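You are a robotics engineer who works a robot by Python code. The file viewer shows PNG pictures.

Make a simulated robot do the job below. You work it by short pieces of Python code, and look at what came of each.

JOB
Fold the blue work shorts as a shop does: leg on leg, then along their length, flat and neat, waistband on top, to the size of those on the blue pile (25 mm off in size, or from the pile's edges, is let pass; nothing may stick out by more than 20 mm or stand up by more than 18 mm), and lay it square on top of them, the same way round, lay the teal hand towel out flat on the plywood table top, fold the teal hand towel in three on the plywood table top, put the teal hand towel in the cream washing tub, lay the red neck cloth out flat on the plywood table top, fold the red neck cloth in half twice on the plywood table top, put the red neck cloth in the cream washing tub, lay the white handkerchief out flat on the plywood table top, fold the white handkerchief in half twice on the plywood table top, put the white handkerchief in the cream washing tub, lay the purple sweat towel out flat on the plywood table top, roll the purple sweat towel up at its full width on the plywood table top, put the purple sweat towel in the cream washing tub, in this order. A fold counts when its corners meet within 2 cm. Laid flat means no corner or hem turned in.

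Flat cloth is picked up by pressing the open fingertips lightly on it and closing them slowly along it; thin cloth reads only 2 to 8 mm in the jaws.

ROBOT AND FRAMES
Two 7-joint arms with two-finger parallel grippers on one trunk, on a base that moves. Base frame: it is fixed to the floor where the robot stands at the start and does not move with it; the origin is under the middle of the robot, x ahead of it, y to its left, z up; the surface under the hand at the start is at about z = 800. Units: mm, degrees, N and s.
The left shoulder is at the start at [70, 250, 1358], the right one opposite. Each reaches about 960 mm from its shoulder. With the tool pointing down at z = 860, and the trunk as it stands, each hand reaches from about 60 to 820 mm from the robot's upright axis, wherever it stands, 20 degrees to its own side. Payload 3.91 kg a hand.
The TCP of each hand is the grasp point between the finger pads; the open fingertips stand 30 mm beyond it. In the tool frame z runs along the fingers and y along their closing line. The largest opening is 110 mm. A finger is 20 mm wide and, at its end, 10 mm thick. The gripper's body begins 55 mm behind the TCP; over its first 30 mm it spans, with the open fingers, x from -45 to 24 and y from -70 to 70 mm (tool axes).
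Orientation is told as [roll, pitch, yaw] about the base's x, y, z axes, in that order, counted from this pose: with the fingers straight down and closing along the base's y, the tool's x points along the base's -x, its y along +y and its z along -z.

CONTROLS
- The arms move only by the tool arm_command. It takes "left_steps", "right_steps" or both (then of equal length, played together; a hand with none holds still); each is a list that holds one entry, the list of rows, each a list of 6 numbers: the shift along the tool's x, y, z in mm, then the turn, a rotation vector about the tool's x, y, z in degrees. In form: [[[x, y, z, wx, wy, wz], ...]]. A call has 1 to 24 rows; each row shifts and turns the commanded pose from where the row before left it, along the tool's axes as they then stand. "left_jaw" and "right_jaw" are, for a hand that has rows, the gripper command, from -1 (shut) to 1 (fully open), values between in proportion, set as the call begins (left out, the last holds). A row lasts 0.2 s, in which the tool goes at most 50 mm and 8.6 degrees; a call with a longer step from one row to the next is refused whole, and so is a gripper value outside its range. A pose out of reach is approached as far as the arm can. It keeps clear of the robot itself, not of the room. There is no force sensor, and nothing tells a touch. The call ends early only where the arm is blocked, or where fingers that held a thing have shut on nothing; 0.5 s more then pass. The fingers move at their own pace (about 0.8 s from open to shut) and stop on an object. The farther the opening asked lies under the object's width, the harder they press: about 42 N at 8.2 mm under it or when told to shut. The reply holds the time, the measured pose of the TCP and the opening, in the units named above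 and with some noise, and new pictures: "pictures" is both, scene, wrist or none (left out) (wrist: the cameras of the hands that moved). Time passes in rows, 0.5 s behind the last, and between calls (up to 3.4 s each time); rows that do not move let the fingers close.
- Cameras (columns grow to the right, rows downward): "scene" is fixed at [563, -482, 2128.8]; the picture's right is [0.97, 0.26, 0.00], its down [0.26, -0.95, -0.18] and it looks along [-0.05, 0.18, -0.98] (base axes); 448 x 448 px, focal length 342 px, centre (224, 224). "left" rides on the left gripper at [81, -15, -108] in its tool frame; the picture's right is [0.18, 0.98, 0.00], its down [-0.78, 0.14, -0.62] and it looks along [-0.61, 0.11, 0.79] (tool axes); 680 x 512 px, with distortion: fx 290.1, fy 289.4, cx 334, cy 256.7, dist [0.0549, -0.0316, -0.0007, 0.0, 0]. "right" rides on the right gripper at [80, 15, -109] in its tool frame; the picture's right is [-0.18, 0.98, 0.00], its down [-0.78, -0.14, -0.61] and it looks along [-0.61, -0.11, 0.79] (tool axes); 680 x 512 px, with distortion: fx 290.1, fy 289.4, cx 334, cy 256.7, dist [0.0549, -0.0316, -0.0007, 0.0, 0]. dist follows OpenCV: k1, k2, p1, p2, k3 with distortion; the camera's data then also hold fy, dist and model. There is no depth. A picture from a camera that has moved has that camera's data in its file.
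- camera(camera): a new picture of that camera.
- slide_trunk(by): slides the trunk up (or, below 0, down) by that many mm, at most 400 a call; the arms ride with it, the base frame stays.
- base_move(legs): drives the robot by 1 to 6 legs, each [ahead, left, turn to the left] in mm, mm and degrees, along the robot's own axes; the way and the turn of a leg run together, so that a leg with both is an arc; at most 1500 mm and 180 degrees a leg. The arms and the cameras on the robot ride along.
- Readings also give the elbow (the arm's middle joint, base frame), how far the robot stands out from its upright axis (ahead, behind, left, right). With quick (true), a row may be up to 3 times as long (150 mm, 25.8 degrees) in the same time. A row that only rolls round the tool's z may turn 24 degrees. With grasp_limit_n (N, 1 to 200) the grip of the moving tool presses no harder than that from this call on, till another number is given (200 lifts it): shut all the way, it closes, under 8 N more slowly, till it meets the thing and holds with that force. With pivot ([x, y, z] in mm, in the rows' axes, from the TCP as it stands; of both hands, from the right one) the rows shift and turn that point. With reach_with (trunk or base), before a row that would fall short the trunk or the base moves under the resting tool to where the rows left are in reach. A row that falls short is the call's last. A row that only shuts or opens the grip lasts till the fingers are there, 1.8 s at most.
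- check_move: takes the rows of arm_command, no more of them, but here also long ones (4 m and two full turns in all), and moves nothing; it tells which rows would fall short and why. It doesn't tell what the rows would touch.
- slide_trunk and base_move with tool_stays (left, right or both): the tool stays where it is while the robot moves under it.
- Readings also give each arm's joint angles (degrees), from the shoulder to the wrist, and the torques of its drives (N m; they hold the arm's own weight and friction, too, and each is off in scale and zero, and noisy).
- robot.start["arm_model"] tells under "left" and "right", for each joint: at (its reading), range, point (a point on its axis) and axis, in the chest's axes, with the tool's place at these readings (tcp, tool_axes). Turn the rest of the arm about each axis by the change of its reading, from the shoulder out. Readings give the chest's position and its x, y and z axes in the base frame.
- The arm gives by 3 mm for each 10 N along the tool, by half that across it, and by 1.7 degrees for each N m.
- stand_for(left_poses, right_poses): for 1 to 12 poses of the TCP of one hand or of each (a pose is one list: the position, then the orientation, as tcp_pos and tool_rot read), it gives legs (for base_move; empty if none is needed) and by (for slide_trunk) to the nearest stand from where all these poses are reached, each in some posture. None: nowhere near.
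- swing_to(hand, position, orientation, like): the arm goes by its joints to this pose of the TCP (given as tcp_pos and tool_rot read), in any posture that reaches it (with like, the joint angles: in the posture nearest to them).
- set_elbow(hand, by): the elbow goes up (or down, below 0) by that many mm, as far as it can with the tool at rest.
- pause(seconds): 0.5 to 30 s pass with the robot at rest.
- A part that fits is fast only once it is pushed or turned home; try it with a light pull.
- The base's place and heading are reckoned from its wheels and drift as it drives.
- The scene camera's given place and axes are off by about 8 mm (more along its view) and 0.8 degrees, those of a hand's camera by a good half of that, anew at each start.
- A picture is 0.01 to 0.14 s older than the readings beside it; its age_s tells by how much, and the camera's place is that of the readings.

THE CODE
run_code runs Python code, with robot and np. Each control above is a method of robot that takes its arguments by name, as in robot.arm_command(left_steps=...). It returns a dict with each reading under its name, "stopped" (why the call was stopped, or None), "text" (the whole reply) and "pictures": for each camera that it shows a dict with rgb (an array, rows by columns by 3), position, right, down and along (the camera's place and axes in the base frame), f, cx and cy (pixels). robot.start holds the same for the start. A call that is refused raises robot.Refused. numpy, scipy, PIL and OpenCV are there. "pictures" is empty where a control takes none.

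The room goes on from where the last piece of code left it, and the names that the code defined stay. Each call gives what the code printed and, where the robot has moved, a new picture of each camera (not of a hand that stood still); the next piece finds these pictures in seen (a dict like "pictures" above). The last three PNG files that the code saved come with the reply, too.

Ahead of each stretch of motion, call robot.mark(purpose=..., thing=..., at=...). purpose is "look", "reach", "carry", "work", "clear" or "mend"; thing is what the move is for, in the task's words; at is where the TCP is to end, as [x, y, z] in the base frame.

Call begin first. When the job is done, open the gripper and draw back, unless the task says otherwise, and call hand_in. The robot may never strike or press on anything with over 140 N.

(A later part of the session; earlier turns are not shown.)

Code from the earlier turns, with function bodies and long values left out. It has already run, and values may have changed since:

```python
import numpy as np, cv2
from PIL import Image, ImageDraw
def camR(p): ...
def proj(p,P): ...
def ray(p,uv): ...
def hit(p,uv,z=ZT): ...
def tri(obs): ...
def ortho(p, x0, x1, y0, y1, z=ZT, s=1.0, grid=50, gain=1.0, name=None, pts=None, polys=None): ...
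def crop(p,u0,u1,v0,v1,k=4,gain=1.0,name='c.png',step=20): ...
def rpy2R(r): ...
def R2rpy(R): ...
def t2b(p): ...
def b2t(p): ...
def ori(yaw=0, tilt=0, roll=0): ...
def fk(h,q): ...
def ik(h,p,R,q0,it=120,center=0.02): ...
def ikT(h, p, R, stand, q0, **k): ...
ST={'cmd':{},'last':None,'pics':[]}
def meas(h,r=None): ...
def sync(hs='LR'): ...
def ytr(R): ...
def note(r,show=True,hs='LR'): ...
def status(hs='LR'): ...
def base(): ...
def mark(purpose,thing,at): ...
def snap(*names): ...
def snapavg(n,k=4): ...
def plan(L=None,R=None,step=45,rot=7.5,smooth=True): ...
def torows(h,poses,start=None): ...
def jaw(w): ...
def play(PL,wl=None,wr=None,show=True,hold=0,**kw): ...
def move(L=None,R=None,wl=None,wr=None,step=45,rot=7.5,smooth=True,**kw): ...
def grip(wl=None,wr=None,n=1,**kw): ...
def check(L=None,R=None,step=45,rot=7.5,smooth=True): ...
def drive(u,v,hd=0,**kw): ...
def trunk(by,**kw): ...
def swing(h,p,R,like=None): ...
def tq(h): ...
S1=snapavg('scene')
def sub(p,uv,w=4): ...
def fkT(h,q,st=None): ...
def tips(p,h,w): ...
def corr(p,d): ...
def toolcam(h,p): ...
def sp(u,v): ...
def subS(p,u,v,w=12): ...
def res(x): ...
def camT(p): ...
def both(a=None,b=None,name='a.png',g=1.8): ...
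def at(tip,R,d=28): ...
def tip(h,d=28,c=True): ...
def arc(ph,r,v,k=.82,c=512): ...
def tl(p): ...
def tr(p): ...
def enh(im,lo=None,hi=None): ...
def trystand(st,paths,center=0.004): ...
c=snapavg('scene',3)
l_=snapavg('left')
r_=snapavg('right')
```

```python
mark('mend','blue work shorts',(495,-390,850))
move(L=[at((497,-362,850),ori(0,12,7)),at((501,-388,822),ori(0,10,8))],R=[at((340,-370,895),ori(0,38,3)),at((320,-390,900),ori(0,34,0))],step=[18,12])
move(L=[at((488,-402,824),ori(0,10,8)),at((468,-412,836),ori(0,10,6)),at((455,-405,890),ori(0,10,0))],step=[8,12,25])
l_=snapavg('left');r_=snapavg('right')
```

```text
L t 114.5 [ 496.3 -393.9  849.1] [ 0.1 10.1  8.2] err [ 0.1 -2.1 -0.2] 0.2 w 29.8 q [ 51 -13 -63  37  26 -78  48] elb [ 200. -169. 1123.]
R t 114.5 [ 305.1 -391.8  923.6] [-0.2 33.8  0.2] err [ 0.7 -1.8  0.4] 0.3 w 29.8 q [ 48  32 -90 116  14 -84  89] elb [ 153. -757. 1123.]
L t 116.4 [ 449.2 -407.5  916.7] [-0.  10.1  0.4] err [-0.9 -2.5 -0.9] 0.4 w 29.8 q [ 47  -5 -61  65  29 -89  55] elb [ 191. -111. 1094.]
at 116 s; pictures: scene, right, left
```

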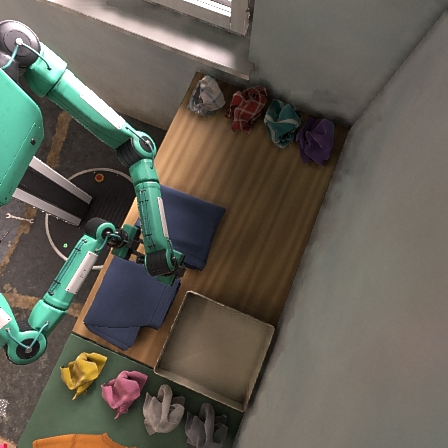

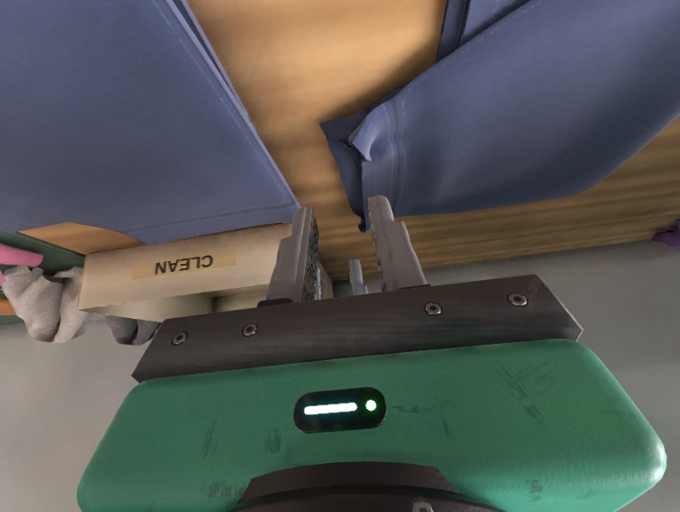

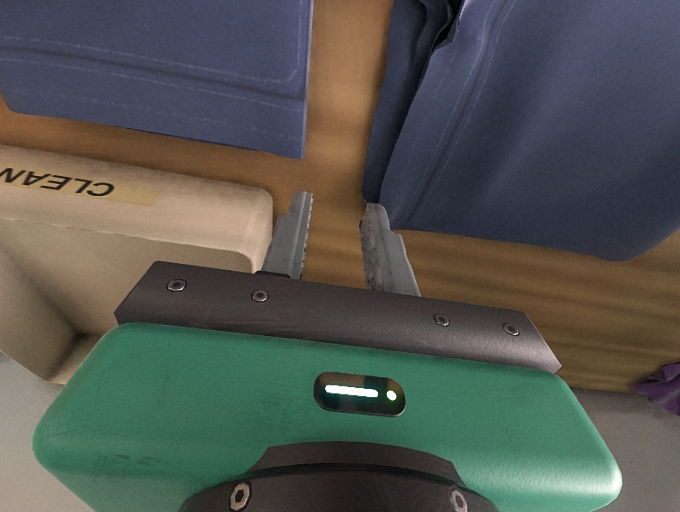

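```python
mark('reach','blue work shorts',(485,-140,840))
Lw=[at((470,-260,905),ori(0,8,0)),at((485,-130,880),ori(0,4,-4))];Rw=[at((280,-270,905),ori(0,20,0)),at((255,-130,880),ori(0,8,-4))]
check(L=Lw,R=Rw)
move(L=Lw,R=Rw,wl=62,wr=62)
l_=snapavg('left');r_=snapavg('right');c=snapavg('scene',4);ortho(c,150,600,-800,-50,s=1.9,gain=1.6,name='a.png')
ortho(r_,180,560,-460,-60,z=815,s=3,gain=1.5,name='b.png');
```

```text
7 rows: every row is in reach
L t 118.4 [ 482.6 -130.3  909. ] [-0.2  4.  -3.7] err [-0.4 -2.3  1.1] 0.3 w 61.8 q [ 42  23 -48  77  45 -88  35] elb [ 155.   84. 1091.]
R t 118.4 [ 250.9 -129.8  908.8] [ 0.1  8.  -3.7] err [-0.2 -1.7  1.1] 0.3 w 61.8 q [ 47  -8 -85  82  38 -96  85] elb [ 183. -487. 1090.]
at 118 s; pictures: scene, right, left, a.png, b.png
```

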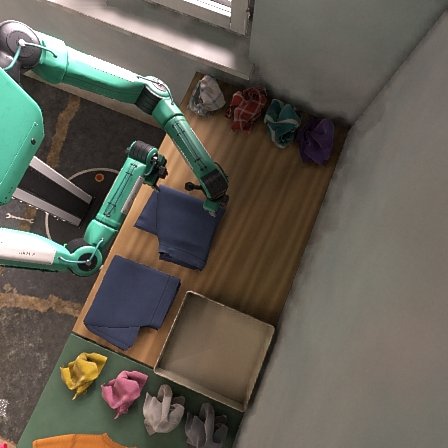

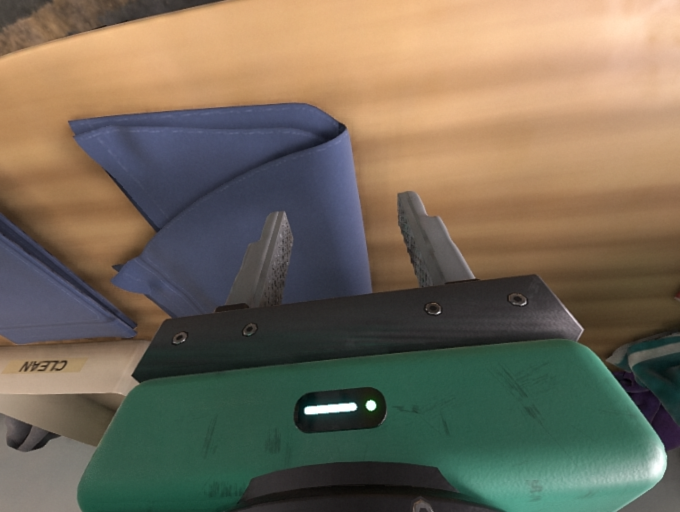

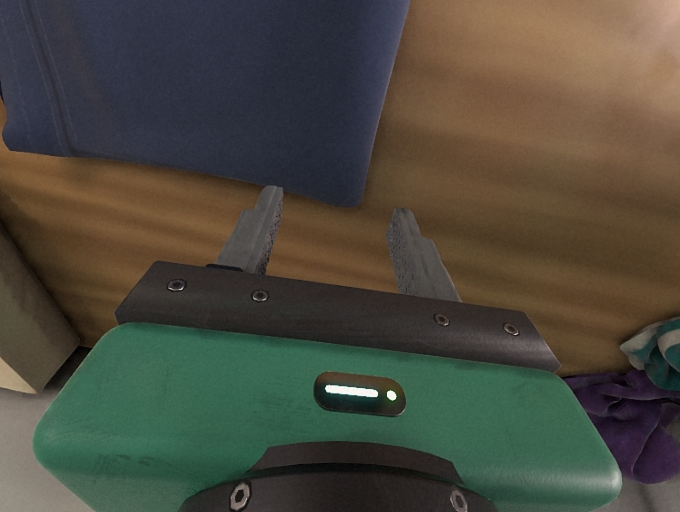

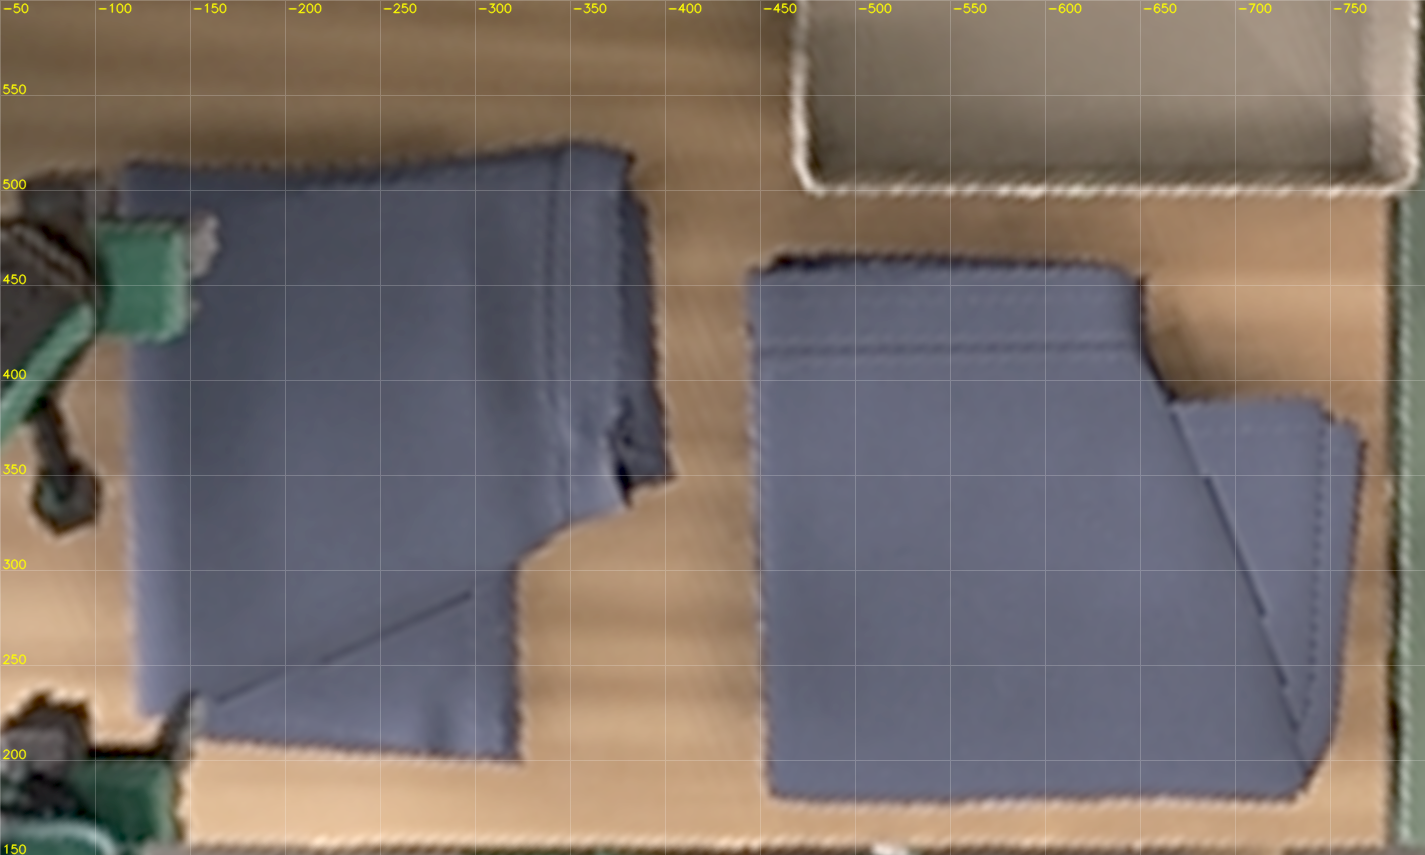

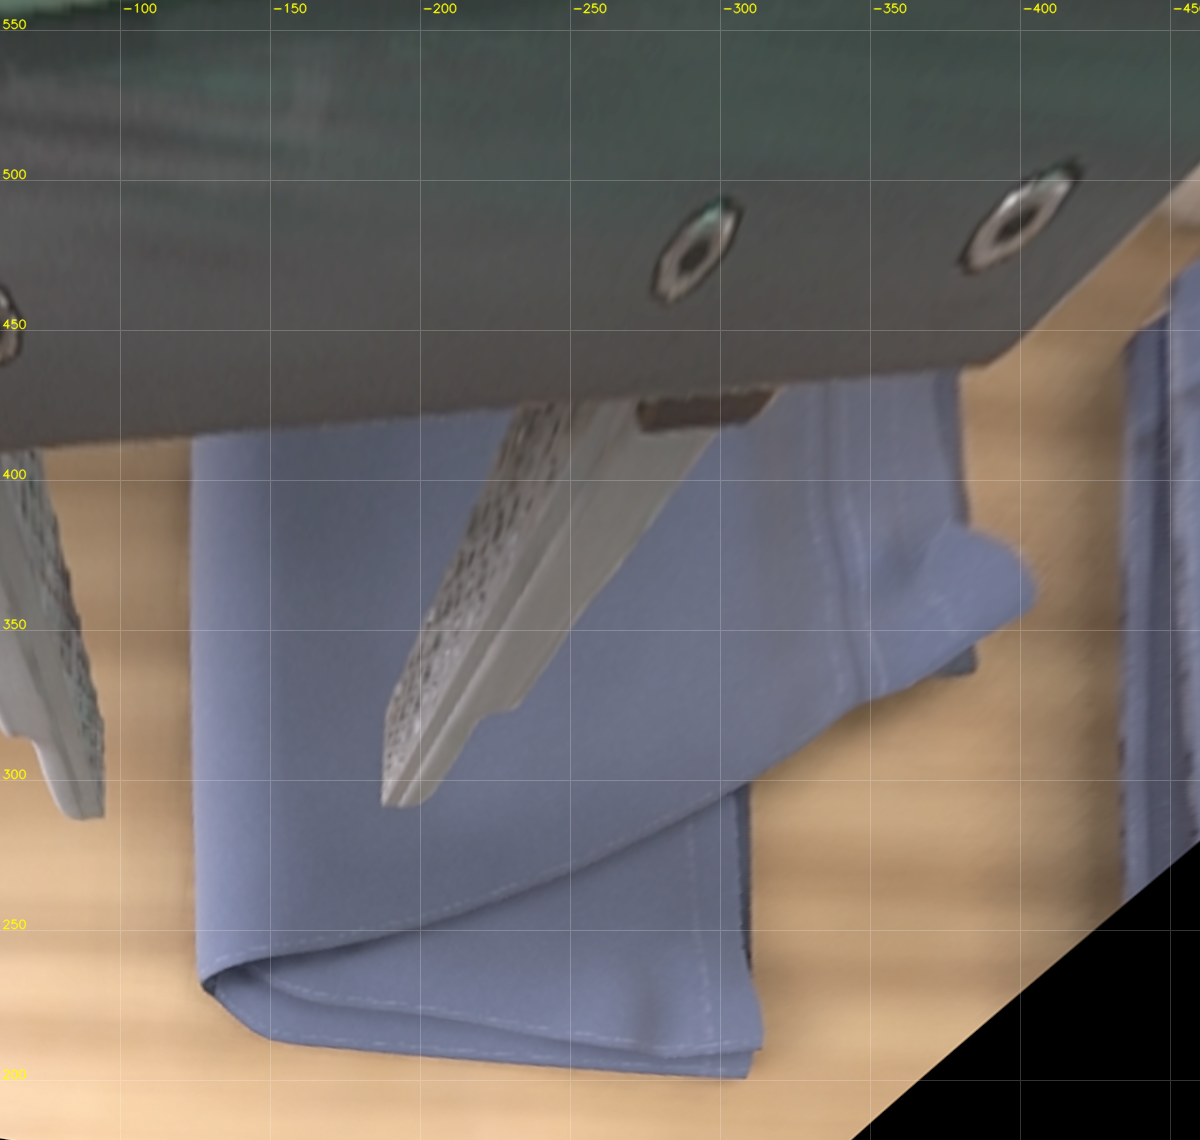

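```python
print(hit(l_,(384,100),815),hit(l_,(365,195),815),hit(l_,(340,207),822))
vL=hit(l_,(375,140),815)[1];print(vL)
move(L=[at((484,vL-25,835),ori(0,3,-7)),at((484,vL-25,806.5),ori(0,3,-7))],R=[at((262,-148,835),ori(0,6,-7)),at((262,-148,805.5),ori(0,6,-7))],step=[25,10])
both()
```

```text
[ 438.5 -115.8  815. ] [ 504.8 -111.1  815. ] [ 515.4 -128.4  822. ]
-114.70785134398156
L t 119.7 [ 482.3 -136.7  838.2] [-0.1  3.  -6.7] err [-0.3 -0.4  3.9] 0.3 w 61.8 q [ 40  20 -48  67  45 -79  30] elb [ 147.   62. 1073.]
R t 119.7 [ 259.4 -144.9  835.4] [-0.   5.9 -6.9] err [ 0.4 -0.3  2.3] 0.1 w 61.4 q [ 43  -8 -87  72  36 -90  81] elb [ 165. -484. 1073.]
at 120 s; pictures: scene, right, left, a.png
```

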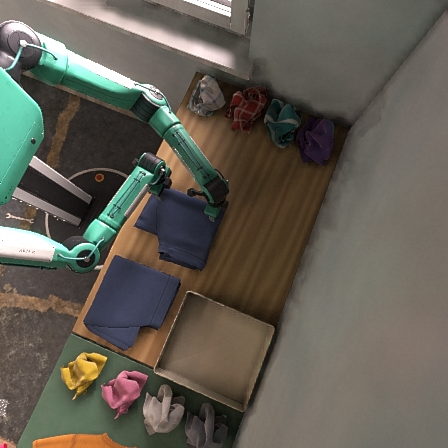

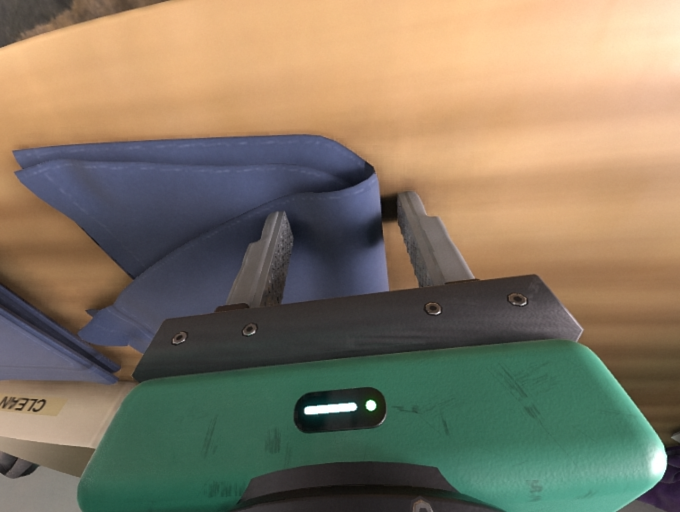

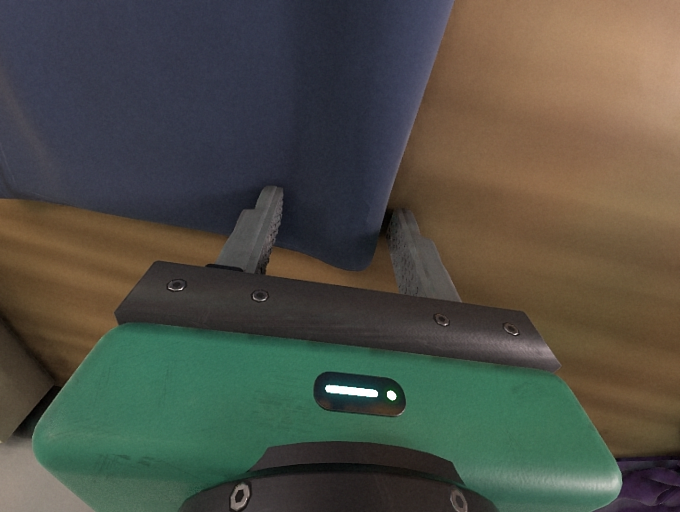

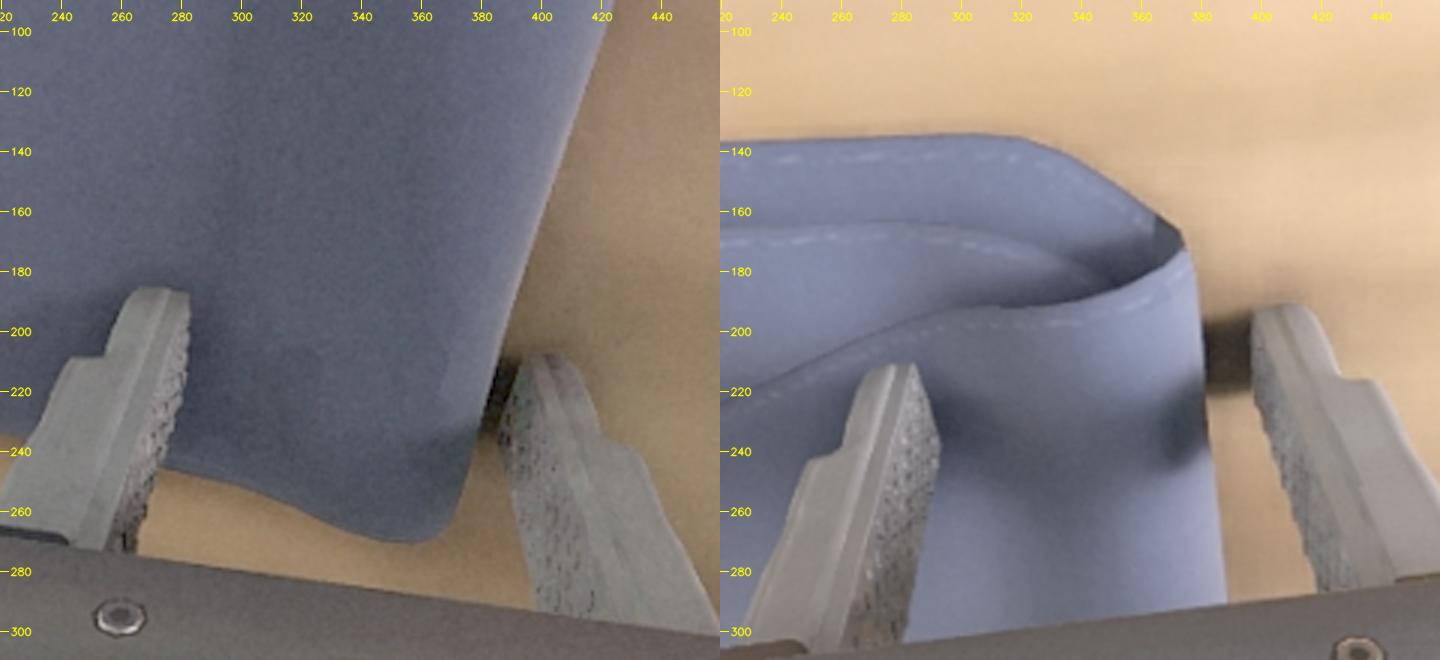

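```python
pL,RL=ST['cmd']['L'];pR,RR=ST['cmd']['R']
play({'L':[(pL+[0,-8*k,.8*k],RL) for k in(1,2,3)],'R':[(pR+[0,-8*k,.5*k],RR) for k in(1,2,3)]},wl=0,wr=0,hold=3,grasp_limit_n=40)
both(name='a.png')
mark('carry','blue work shorts',(215,-470,860))
tl_,tr_=tip('L'),tip('R')
move(L=[at(tl_+[0,-6,25],ori(0,3,-4)),at(tl_+[0,-35,85],ori(0,4,0))],R=[at(tr_+[0,-6,25],ori(0,6,-4)),at(tr_+[0,-35,85],ori(0,7,0))],step=[10,20])
both(name='b.png')
```

```text
L t 121.5 [ 482.2 -160.6  839.9] [-0.3  2.9 -7.2] err [-0.3 -0.3  3.2] 0.3 w 9.9 q [ 40  18 -49  66  44 -80  32] elb [ 151.   47. 1071.]
R t 121.5 [ 259.7 -168.4  838.3] [ 0.2  6.1 -6.8] err [0.6 0.2 3.7] 0.3 w 12.2 q [ 44  -4 -87  76  37 -91  82] elb [ 171. -509. 1072.]
L t 123.4 [ 481.2 -200.7  922.3] [-0.2  3.9  0.2] err [-0.8 -2.   0.5] 0.3 w 9.3 q [ 45  16 -52  75  40 -93  41] elb [ 179.   35. 1093.]
R t 123.4 [ 258.7 -207.9  920.3] [-0.   6.8 -0.1] err [ 0.1 -0.9  0.5] 0.2 w 11.8 q [ 46   5 -82  96  40 -96  85] elb [ 187. -574. 1084.]
at 123 s; pictures: scene, right, left, a.png, b.png
```

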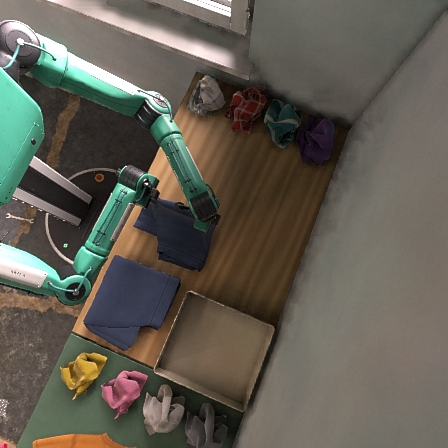

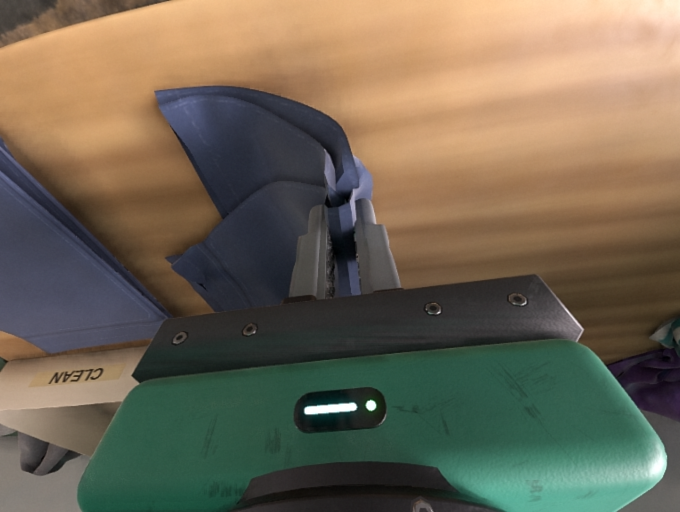

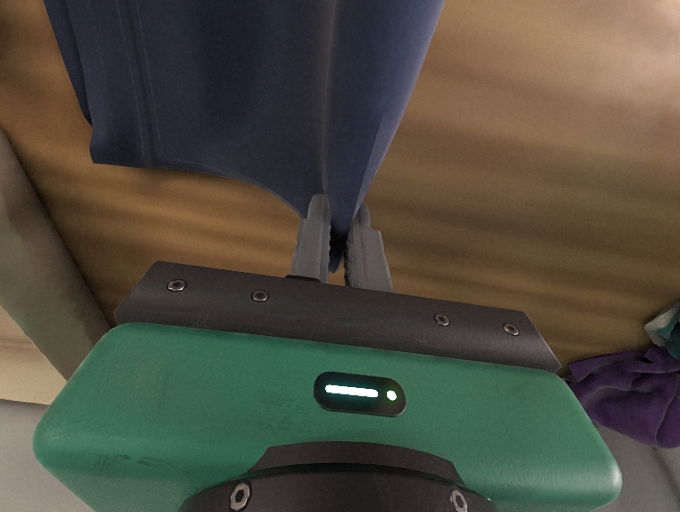

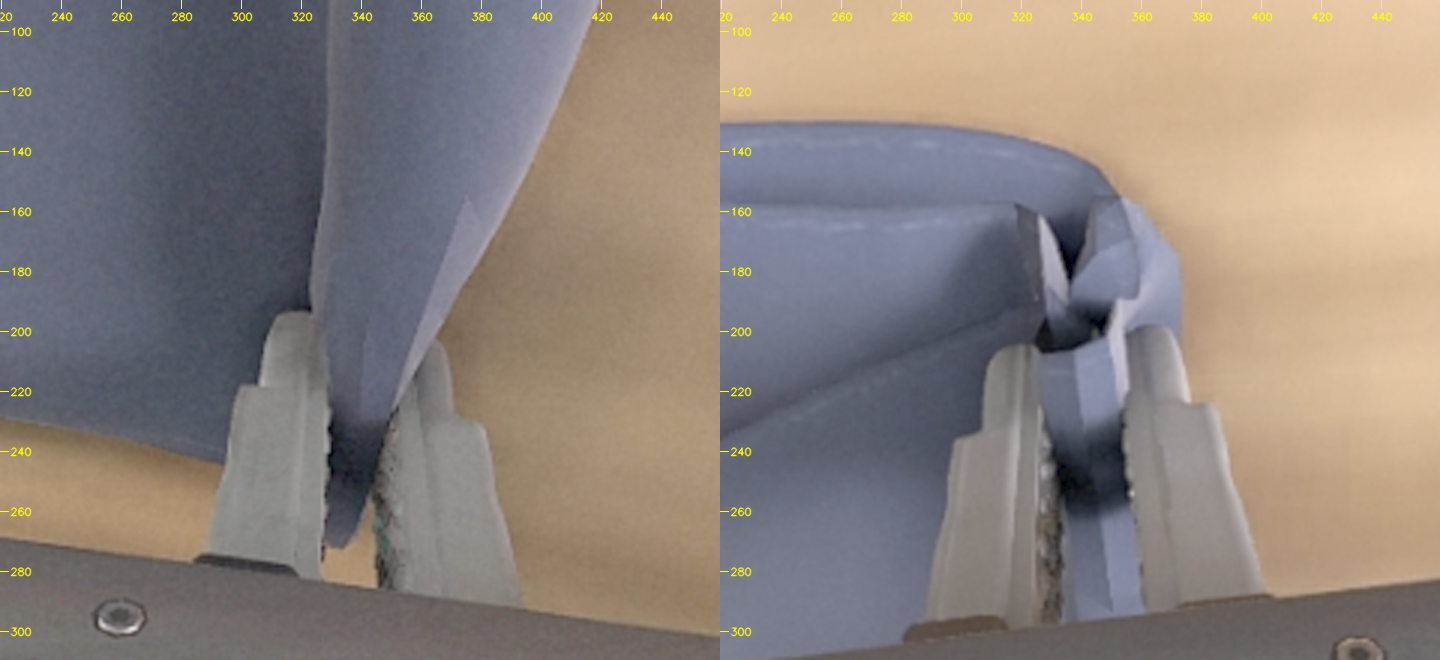

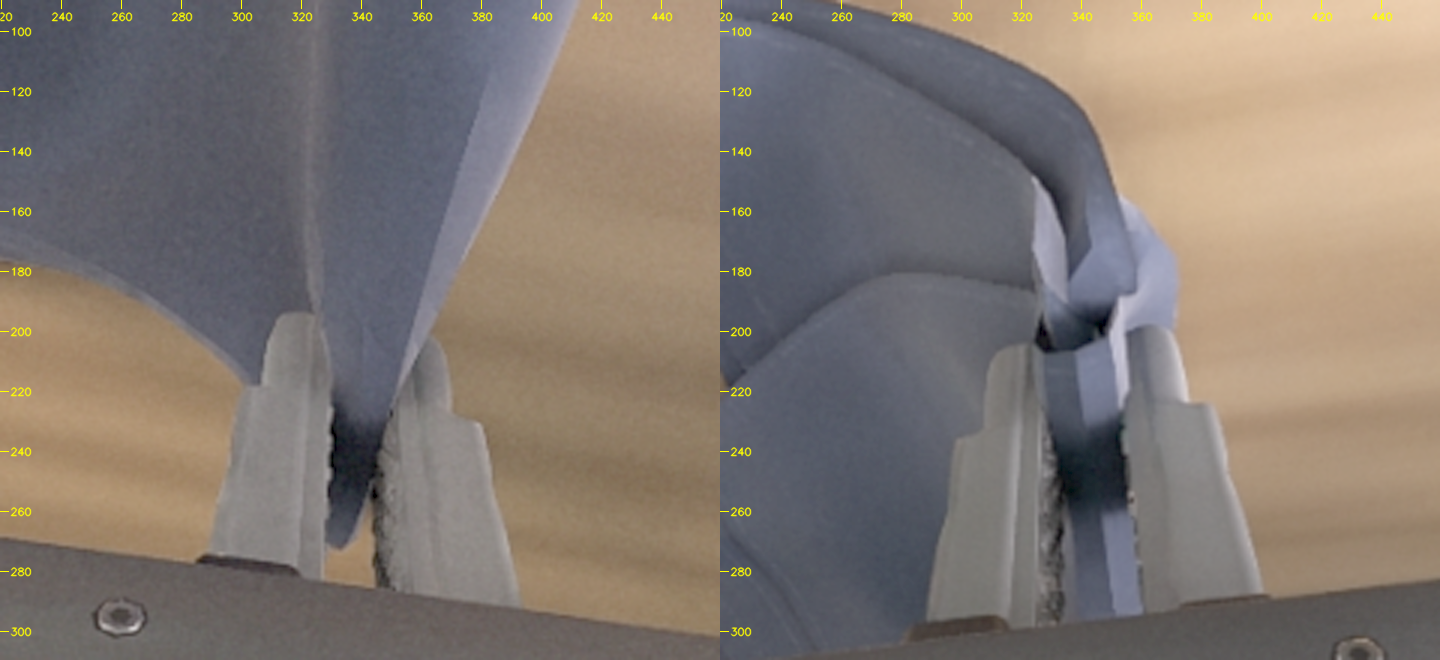

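```python
def pair(mid,ang,half=111,tl=0,tr=0,rl=0):
    d=np.array([np.cos(np.radians(ang)),np.sin(np.radians(ang)),0])*half;mid=np.array(mid,float)
    return at(mid+d,ori(ang,tl,rl)),at(mid-d,ori(ang,tr,rl))
seq=[pair((373,-300,1020),0,tl=6,tr=8),pair((373,-320,1090),10,tl=8,tr=8),pair((385,-310,1090),50,tl=4,tr=4,rl=-12),pair((400,-310,1090),90,rl=-20)]
trystand([-175,-308,0,1358],{'L':[s[0] for s in seq],'R':[s[1] for s in seq]})
check(L=[s[0] for s in seq],R=[s[1] for s in seq])
seq2=[pair((400,-310,1090),90,rl=-20),pair((330,-310,950),90,rl=-10),pair((240,-310,845),90,rl=0)]
check(L=[s[0] for s in seq+seq2[1:]],R=[s[1] for s in seq+seq2[1:]]);
```

```text
stand [-175, -308, 0, 1358]
   L [ 481. -300. 1048.] [ 61  10 -64  77  52 -98  56] 0.0 0.0 elb [ 248.   -3. 1177.]
   L [ 478. -301. 1118.] [ 74  13 -74  81  65 -97  73] 0.0 0.0 elb [ 275.   15. 1255.]
   L [ 451. -223. 1117.] [ 71  28 -73  97  66 -90 115] 0.0 0.0 elb [ 239.  115. 1248.]
   L [ 390. -199. 1116.] [ 62  32 -67 113  51 -99 160] 0.0 0.0 elb [ 207.  140. 1203.]
   R [ 258. -300. 1048.] [ 66  19 -86 116  60 -97  94] 0.0 0.0 elb [ 247. -669. 1203.]
   R [ 260. -340. 1118.] [ 81  26 -90 123  73 -90  87] 0.0 0.0 elb [ 259. -714. 1305.]
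   R [ 308. -393. 1117.] [ 90  31 -99 120  74 -87  41] 0.0 0.0 elb [ 249. -744. 1357.]
   R [ 390. -421. 1116.] [  90   36 -100  114   66  -77   -8] 0.0 0.0 elb [ 231. -774. 1355.]
17 rows: every row is in reach
24 rows: every row is in reach
at 123 s; pictures: scene
```

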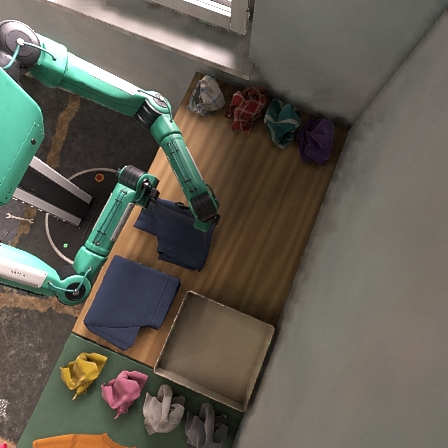

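```python
mark('carry','blue work shorts',(240,-480,875))
move(L=[s[0] for s in seq],R=[s[1] for s in seq],step=[30,25,25,20],rot=6)
drive(-176,-586,0)
print(tip('L'),tip('R'))
l_=snapavg('left',2);r_=snapavg('right',2);c=snapavg('scene',2)
```

```text
L t 128.6 [ 389.8 -202.1 1116.3] [ 90.    0.2 -20.1] err [-0.6 -3.1 -0. ] 0.2 w 9.3 q [  50   26  -52  114   42 -110  151] elb [ 185.  100. 1132.]
R t 128.6 [ 390.6 -423.3 1116.3] [ 90.    0.3 -20. ] err [ 0.2 -2.3 -0. ] 0.3 w 10.2 q [ 81  37 -89 115  62 -85 -11] elb [ 224. -781. 1305.]
L t 131.1 [ 390.1 -483.1 1116.3] [ 90.1   0.3 -20.1] err [0. 0. 0.] 0.0 w 9.3 q [  50   26  -52  114   42 -110  151] elb [ 184. -180. 1132.]
R t 131.1 [ 391.3 -704.6 1115.7] [ 90.1   0.4 -20. ] err [0. 0. 0.] 0.0 w 10.2 q [ 81  37 -89 114  62 -85 -11] elb [  225. -1063.  1304.]
base [-177.6 -593.5    0.2 1356. ]
[ 399.7 -482.9 1090. ] [ 400.9 -704.3 1089.4]
at 132 s; pictures: scene, right, left
```

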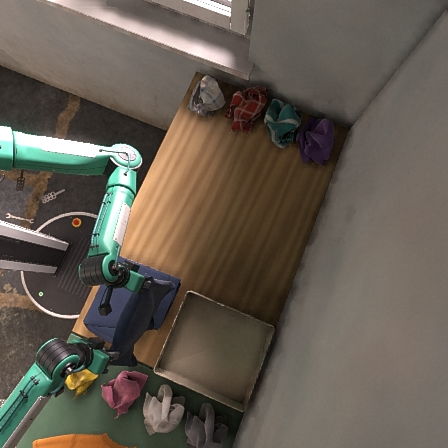

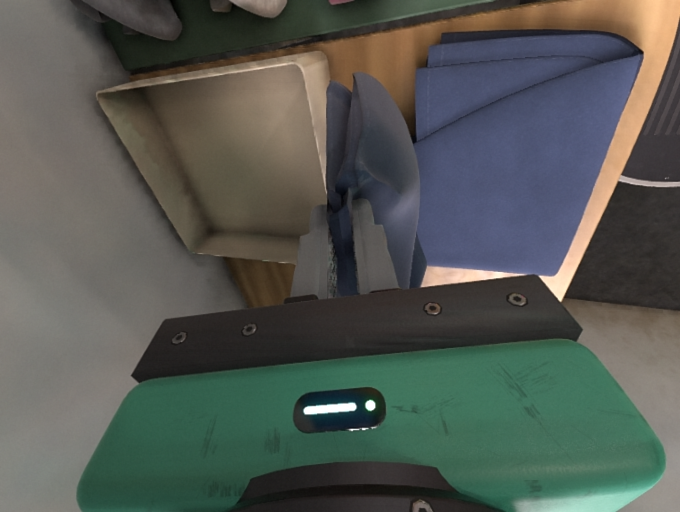

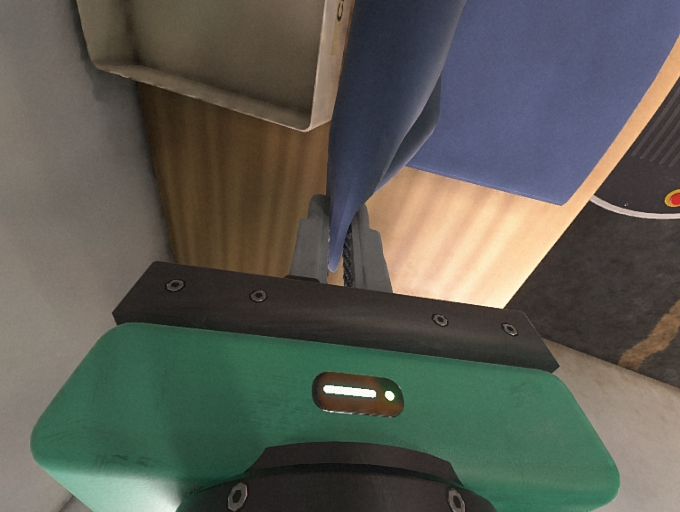

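```python
l_=snapavg('left',2);r_=snapavg('right',2);c=snapavg('scene',2)
Image.fromarray(np.hstack([ortho(l_,120,560,-800,-400,z=830,s=1.8,gain=1.4),ortho(r_,120,560,-800,-400,z=830,s=1.8,gain=1.4)])).save('a.png')
print(tri([(l_,(563,205)),(r_,(556,275))]),tri([(l_,(310,130)),(r_,(196,250))]))
for z in(820,830,840): print(hit(l_,(563,205),z),hit(r_,(556,275),z),hit(r_,(643,52),z),hit(S1,proj(c,(183,-455,800)),z))
ortho(c,150,600,-850,-350,s=2.5,gain=1.6,name='b.png');
```

```text
(array([ 195.9, -439.9,  817.8]), [3.4, 3.4]) (array([ 457.7, -606.6, 1112.6]), [90.3, 90.3])
[ 193.2 -439.8  820. ] [ 200.2 -443.4  820. ] [ 197.7 -719.6  820. ] [ 189.5 -454.4  820. ]
[ 197.4 -442.8  830. ] [ 203.8 -452.   830. ] [ 201.4 -721.2  830. ] [ 192.7 -454.   830. ]
[ 201.6 -445.8  840. ] [ 207.4 -460.6  840. ] [ 205.  -722.9  840. ] [ 196.  -453.7  840. ]
at 133 s; pictures: a.png, b.png
```

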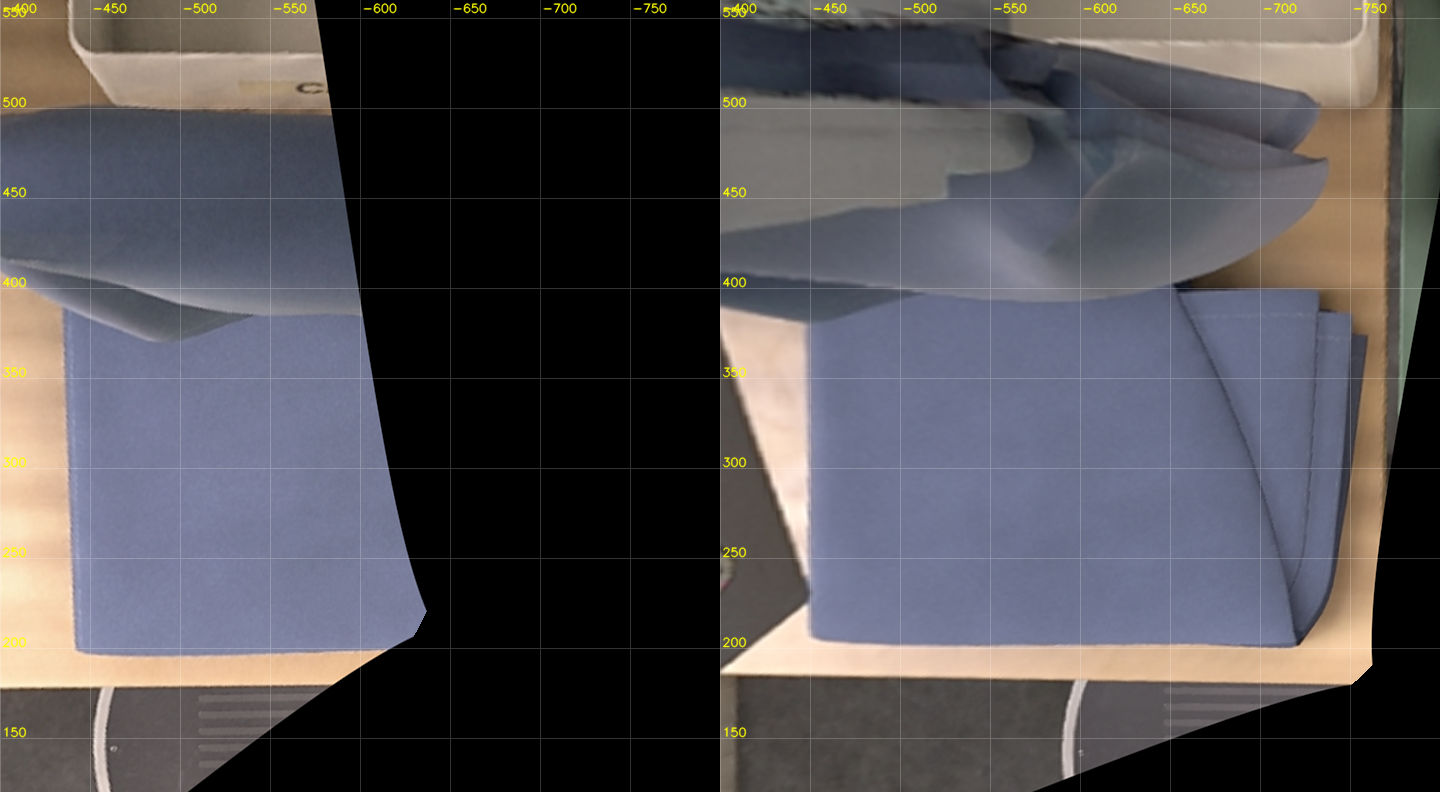

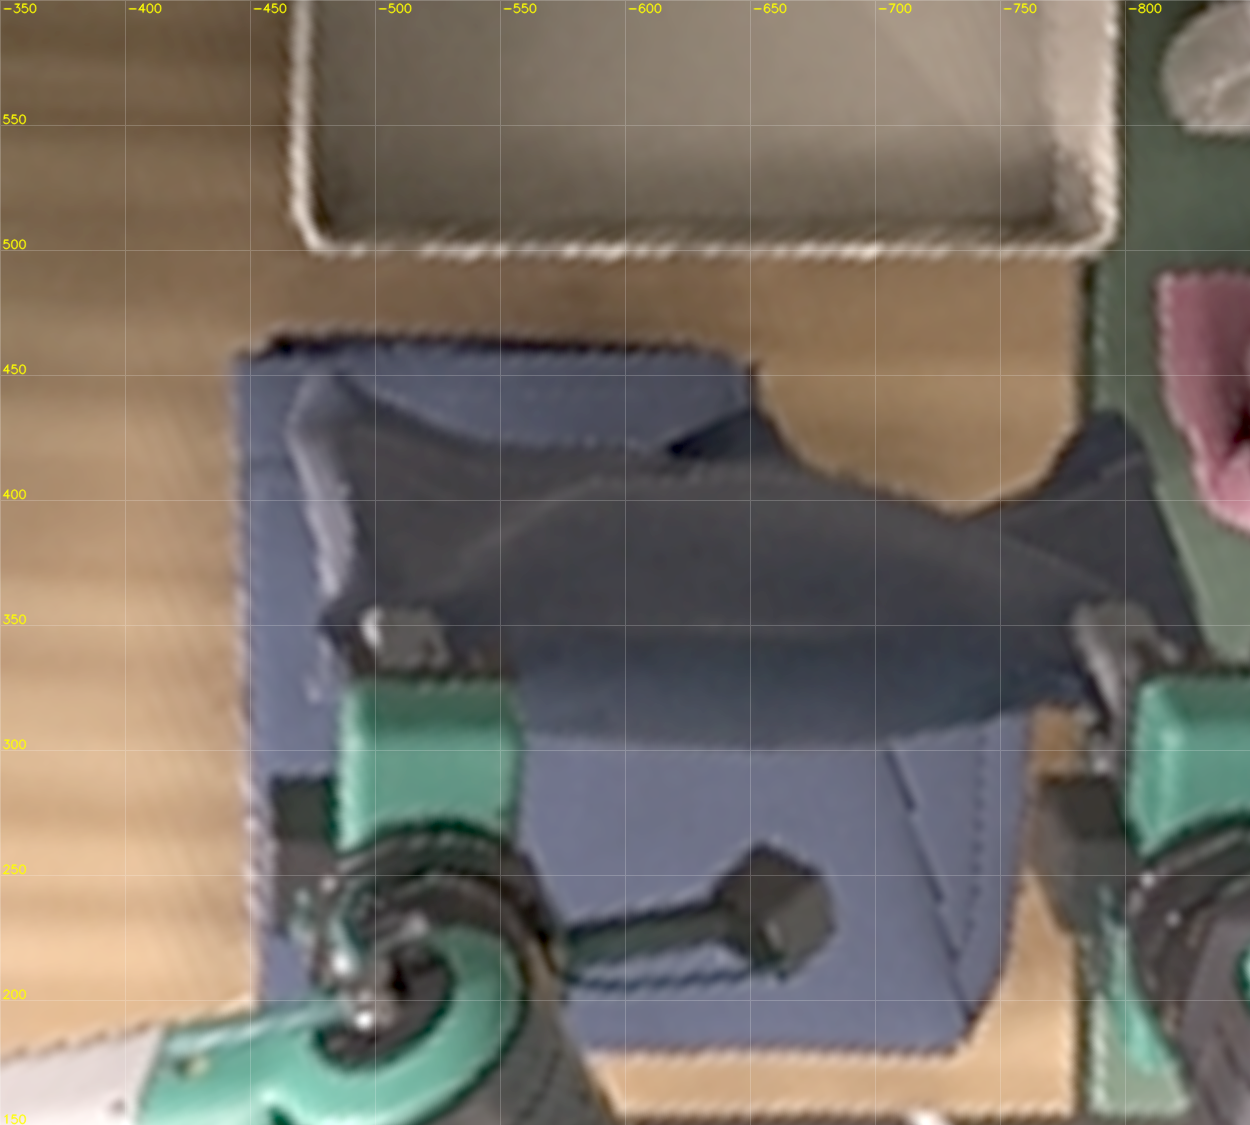

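```python
e=pair((412,-580,1068),90,half=114,rl=-42)
check(L=[e[0]],R=[e[1]])
move(L=[e[0]],R=[e[1]],step=12,rot=4)
robot.pause(seconds=1.0)
l_=snapavg('left',2);r_=snapavg('right',2);c=snapavg('scene',3)
ortho(c,200,600,-850,-350,z=900,s=2.5,gain=2,name='b.png');
crop(l_,280,560,0,260,k=4,gain=2,name='a.png');
```

```text
3 rows: every row is in reach
L t 134.2 [ 393.9 -464.2 1088.5] [ 90.2  -0.1 -41.8] err [ 0.6  1.8 -0.3] 0.2 w 9.3 q [ 44  33 -58 122  18 -94 154] elb [ 138. -135. 1115.]
R t 134.2 [ 392.9 -692.6 1089.2] [ 90.1  -0.  -41.7] err [-0.4  1.4  0.4] 0.3 w 10.2 q [ 76  36 -95 121  31 -84   1] elb [  221. -1058.  1274.]
at 135 s; pictures: scene, right, left, b.png, a.png
```

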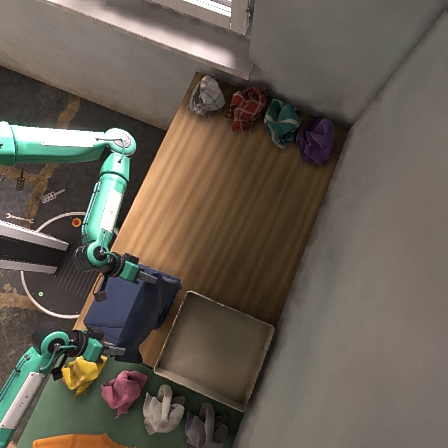

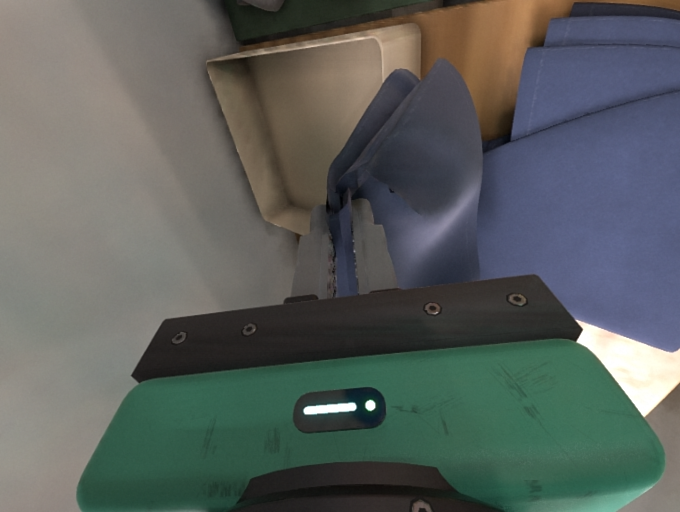

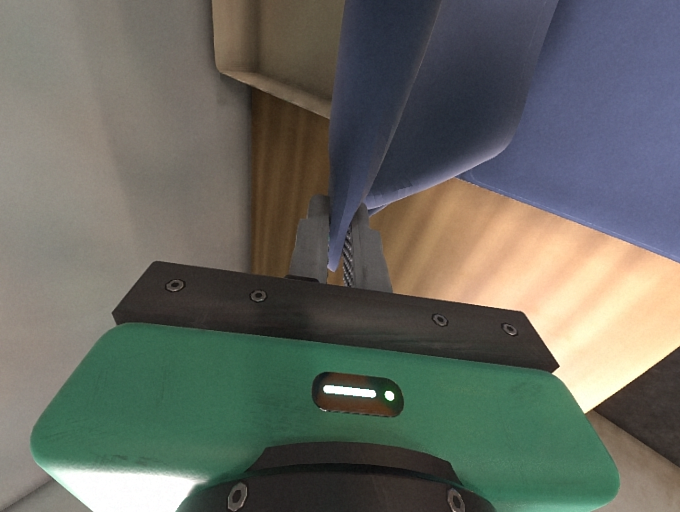

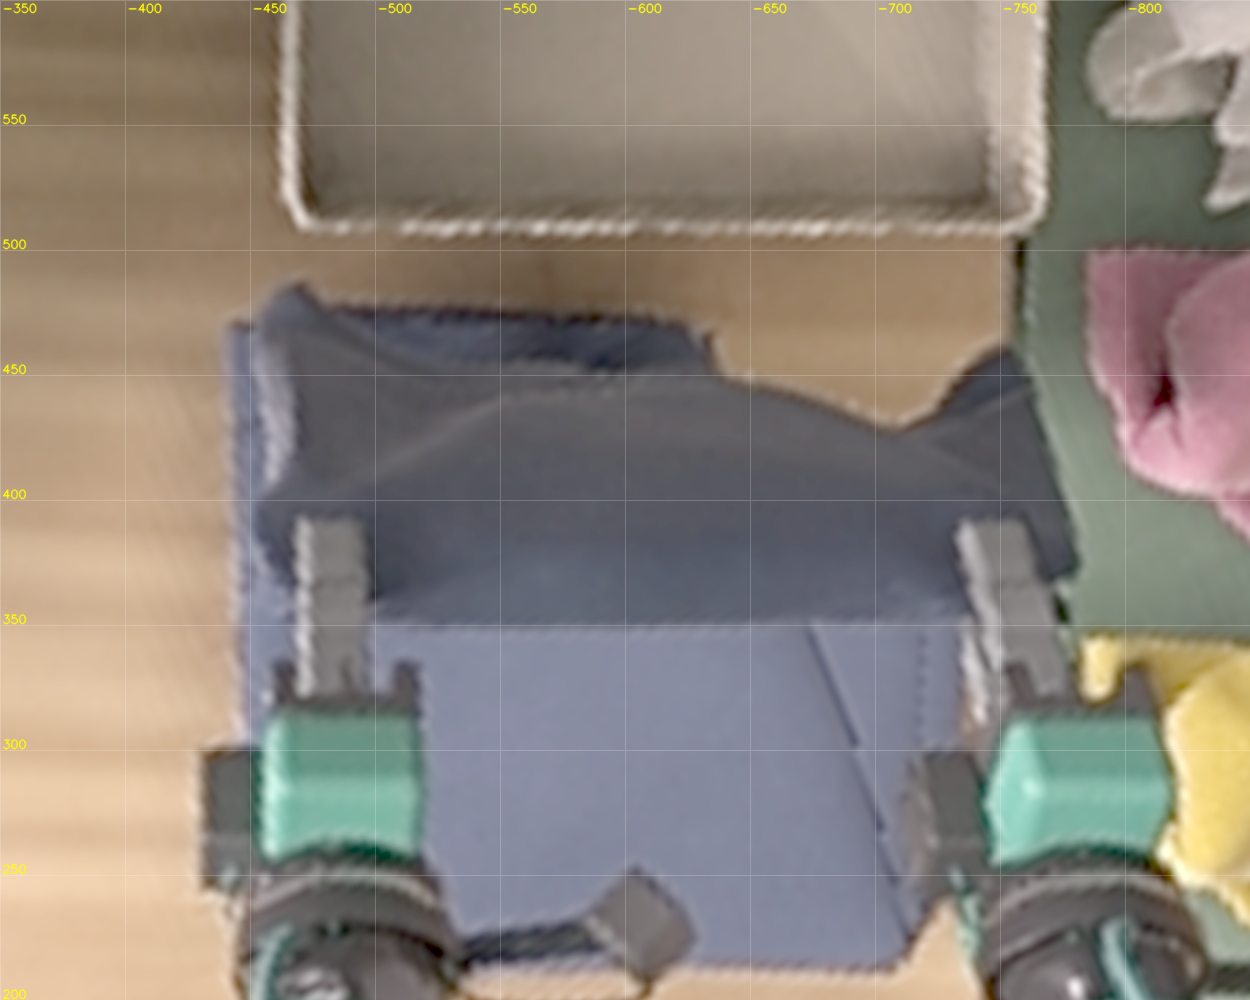

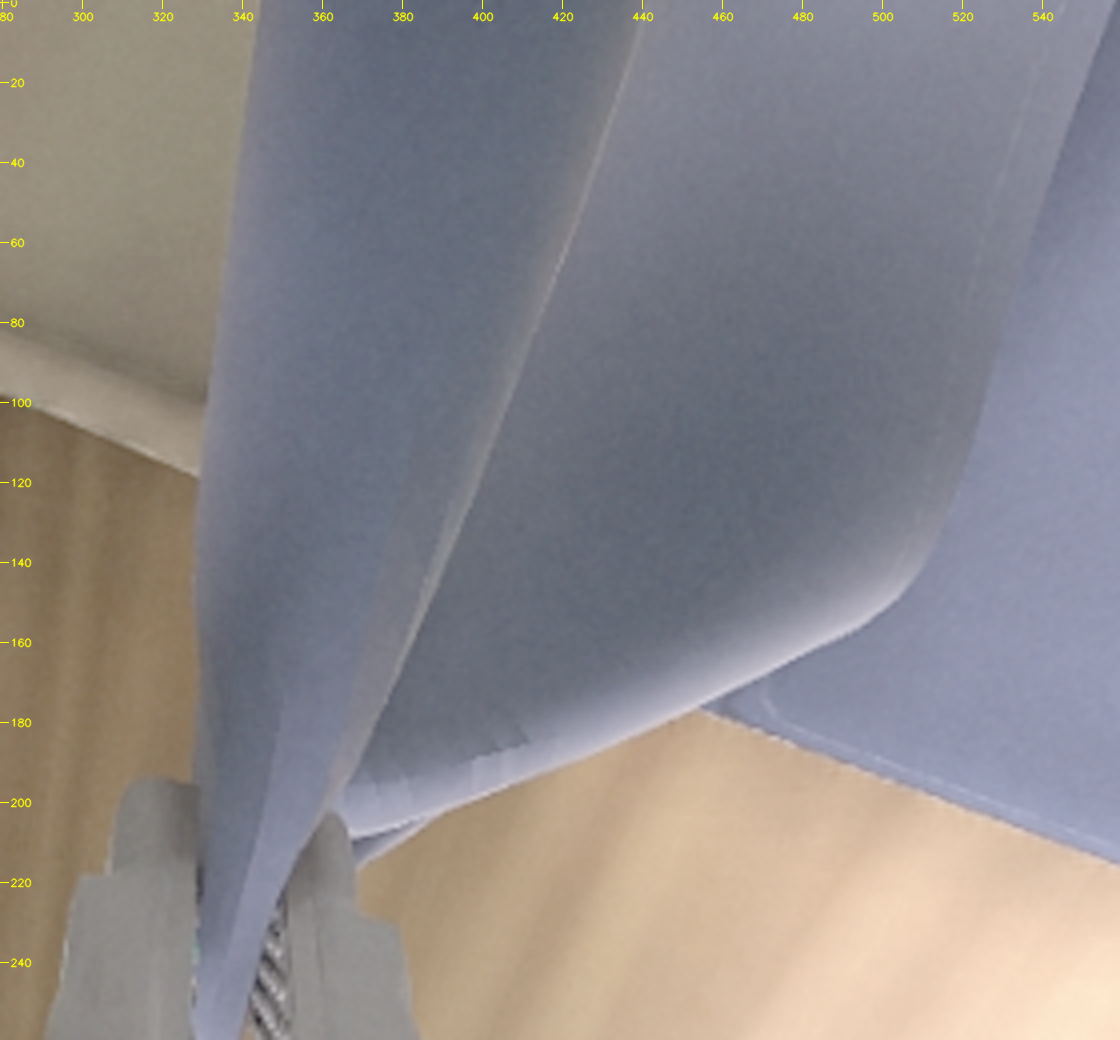

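```python
for z in(880,900,920): print(hit(l_,(530,70),z),hit(l_,(505,148),z))
es=[pair((430,-580,1066),90,half=113,rl=-42),pair((424,-580,1040),90,half=113,rl=-40),pair((408,-580,1012),90,half=113,rl=-36)]
move(L=[e[0] for e in es],R=[e[1] for e in es],step=10,rot=4)
l_=snapavg('left',2);r_=snapavg('right',2);c=snapavg('scene',3)
ortho(c,200,600,-850,-350,z=828,s=2.5,gain=2,name='b.png');
```

```text
[ 396.9 -543.9  880. ] [ 385.7 -487.6  880. ]
[ 392.5 -543.9  900. ] [ 382.  -491.3  900. ]
[ 388.1 -544.   920. ] [ 378.3 -495.1  920. ]
L t 137.4 [ 391.3 -466.  1034.3] [ 90.    0.1 -36. ] err [-0.3  1.  -0.4] 0.1 w 9.3 q [ 40  32 -59 117  19 -91 153] elb [ 124. -140. 1099.]
R t 137.4 [ 390.9 -691.7 1035.3] [ 90.1  -0.1 -36.2] err [-0.6  1.3  0.6] 0.2 w 10.2 q [ 72  35 -97 116  32 -80   0] elb [  218. -1053.  1253.]
at 138 s; pictures: scene, right, left, b.png
```

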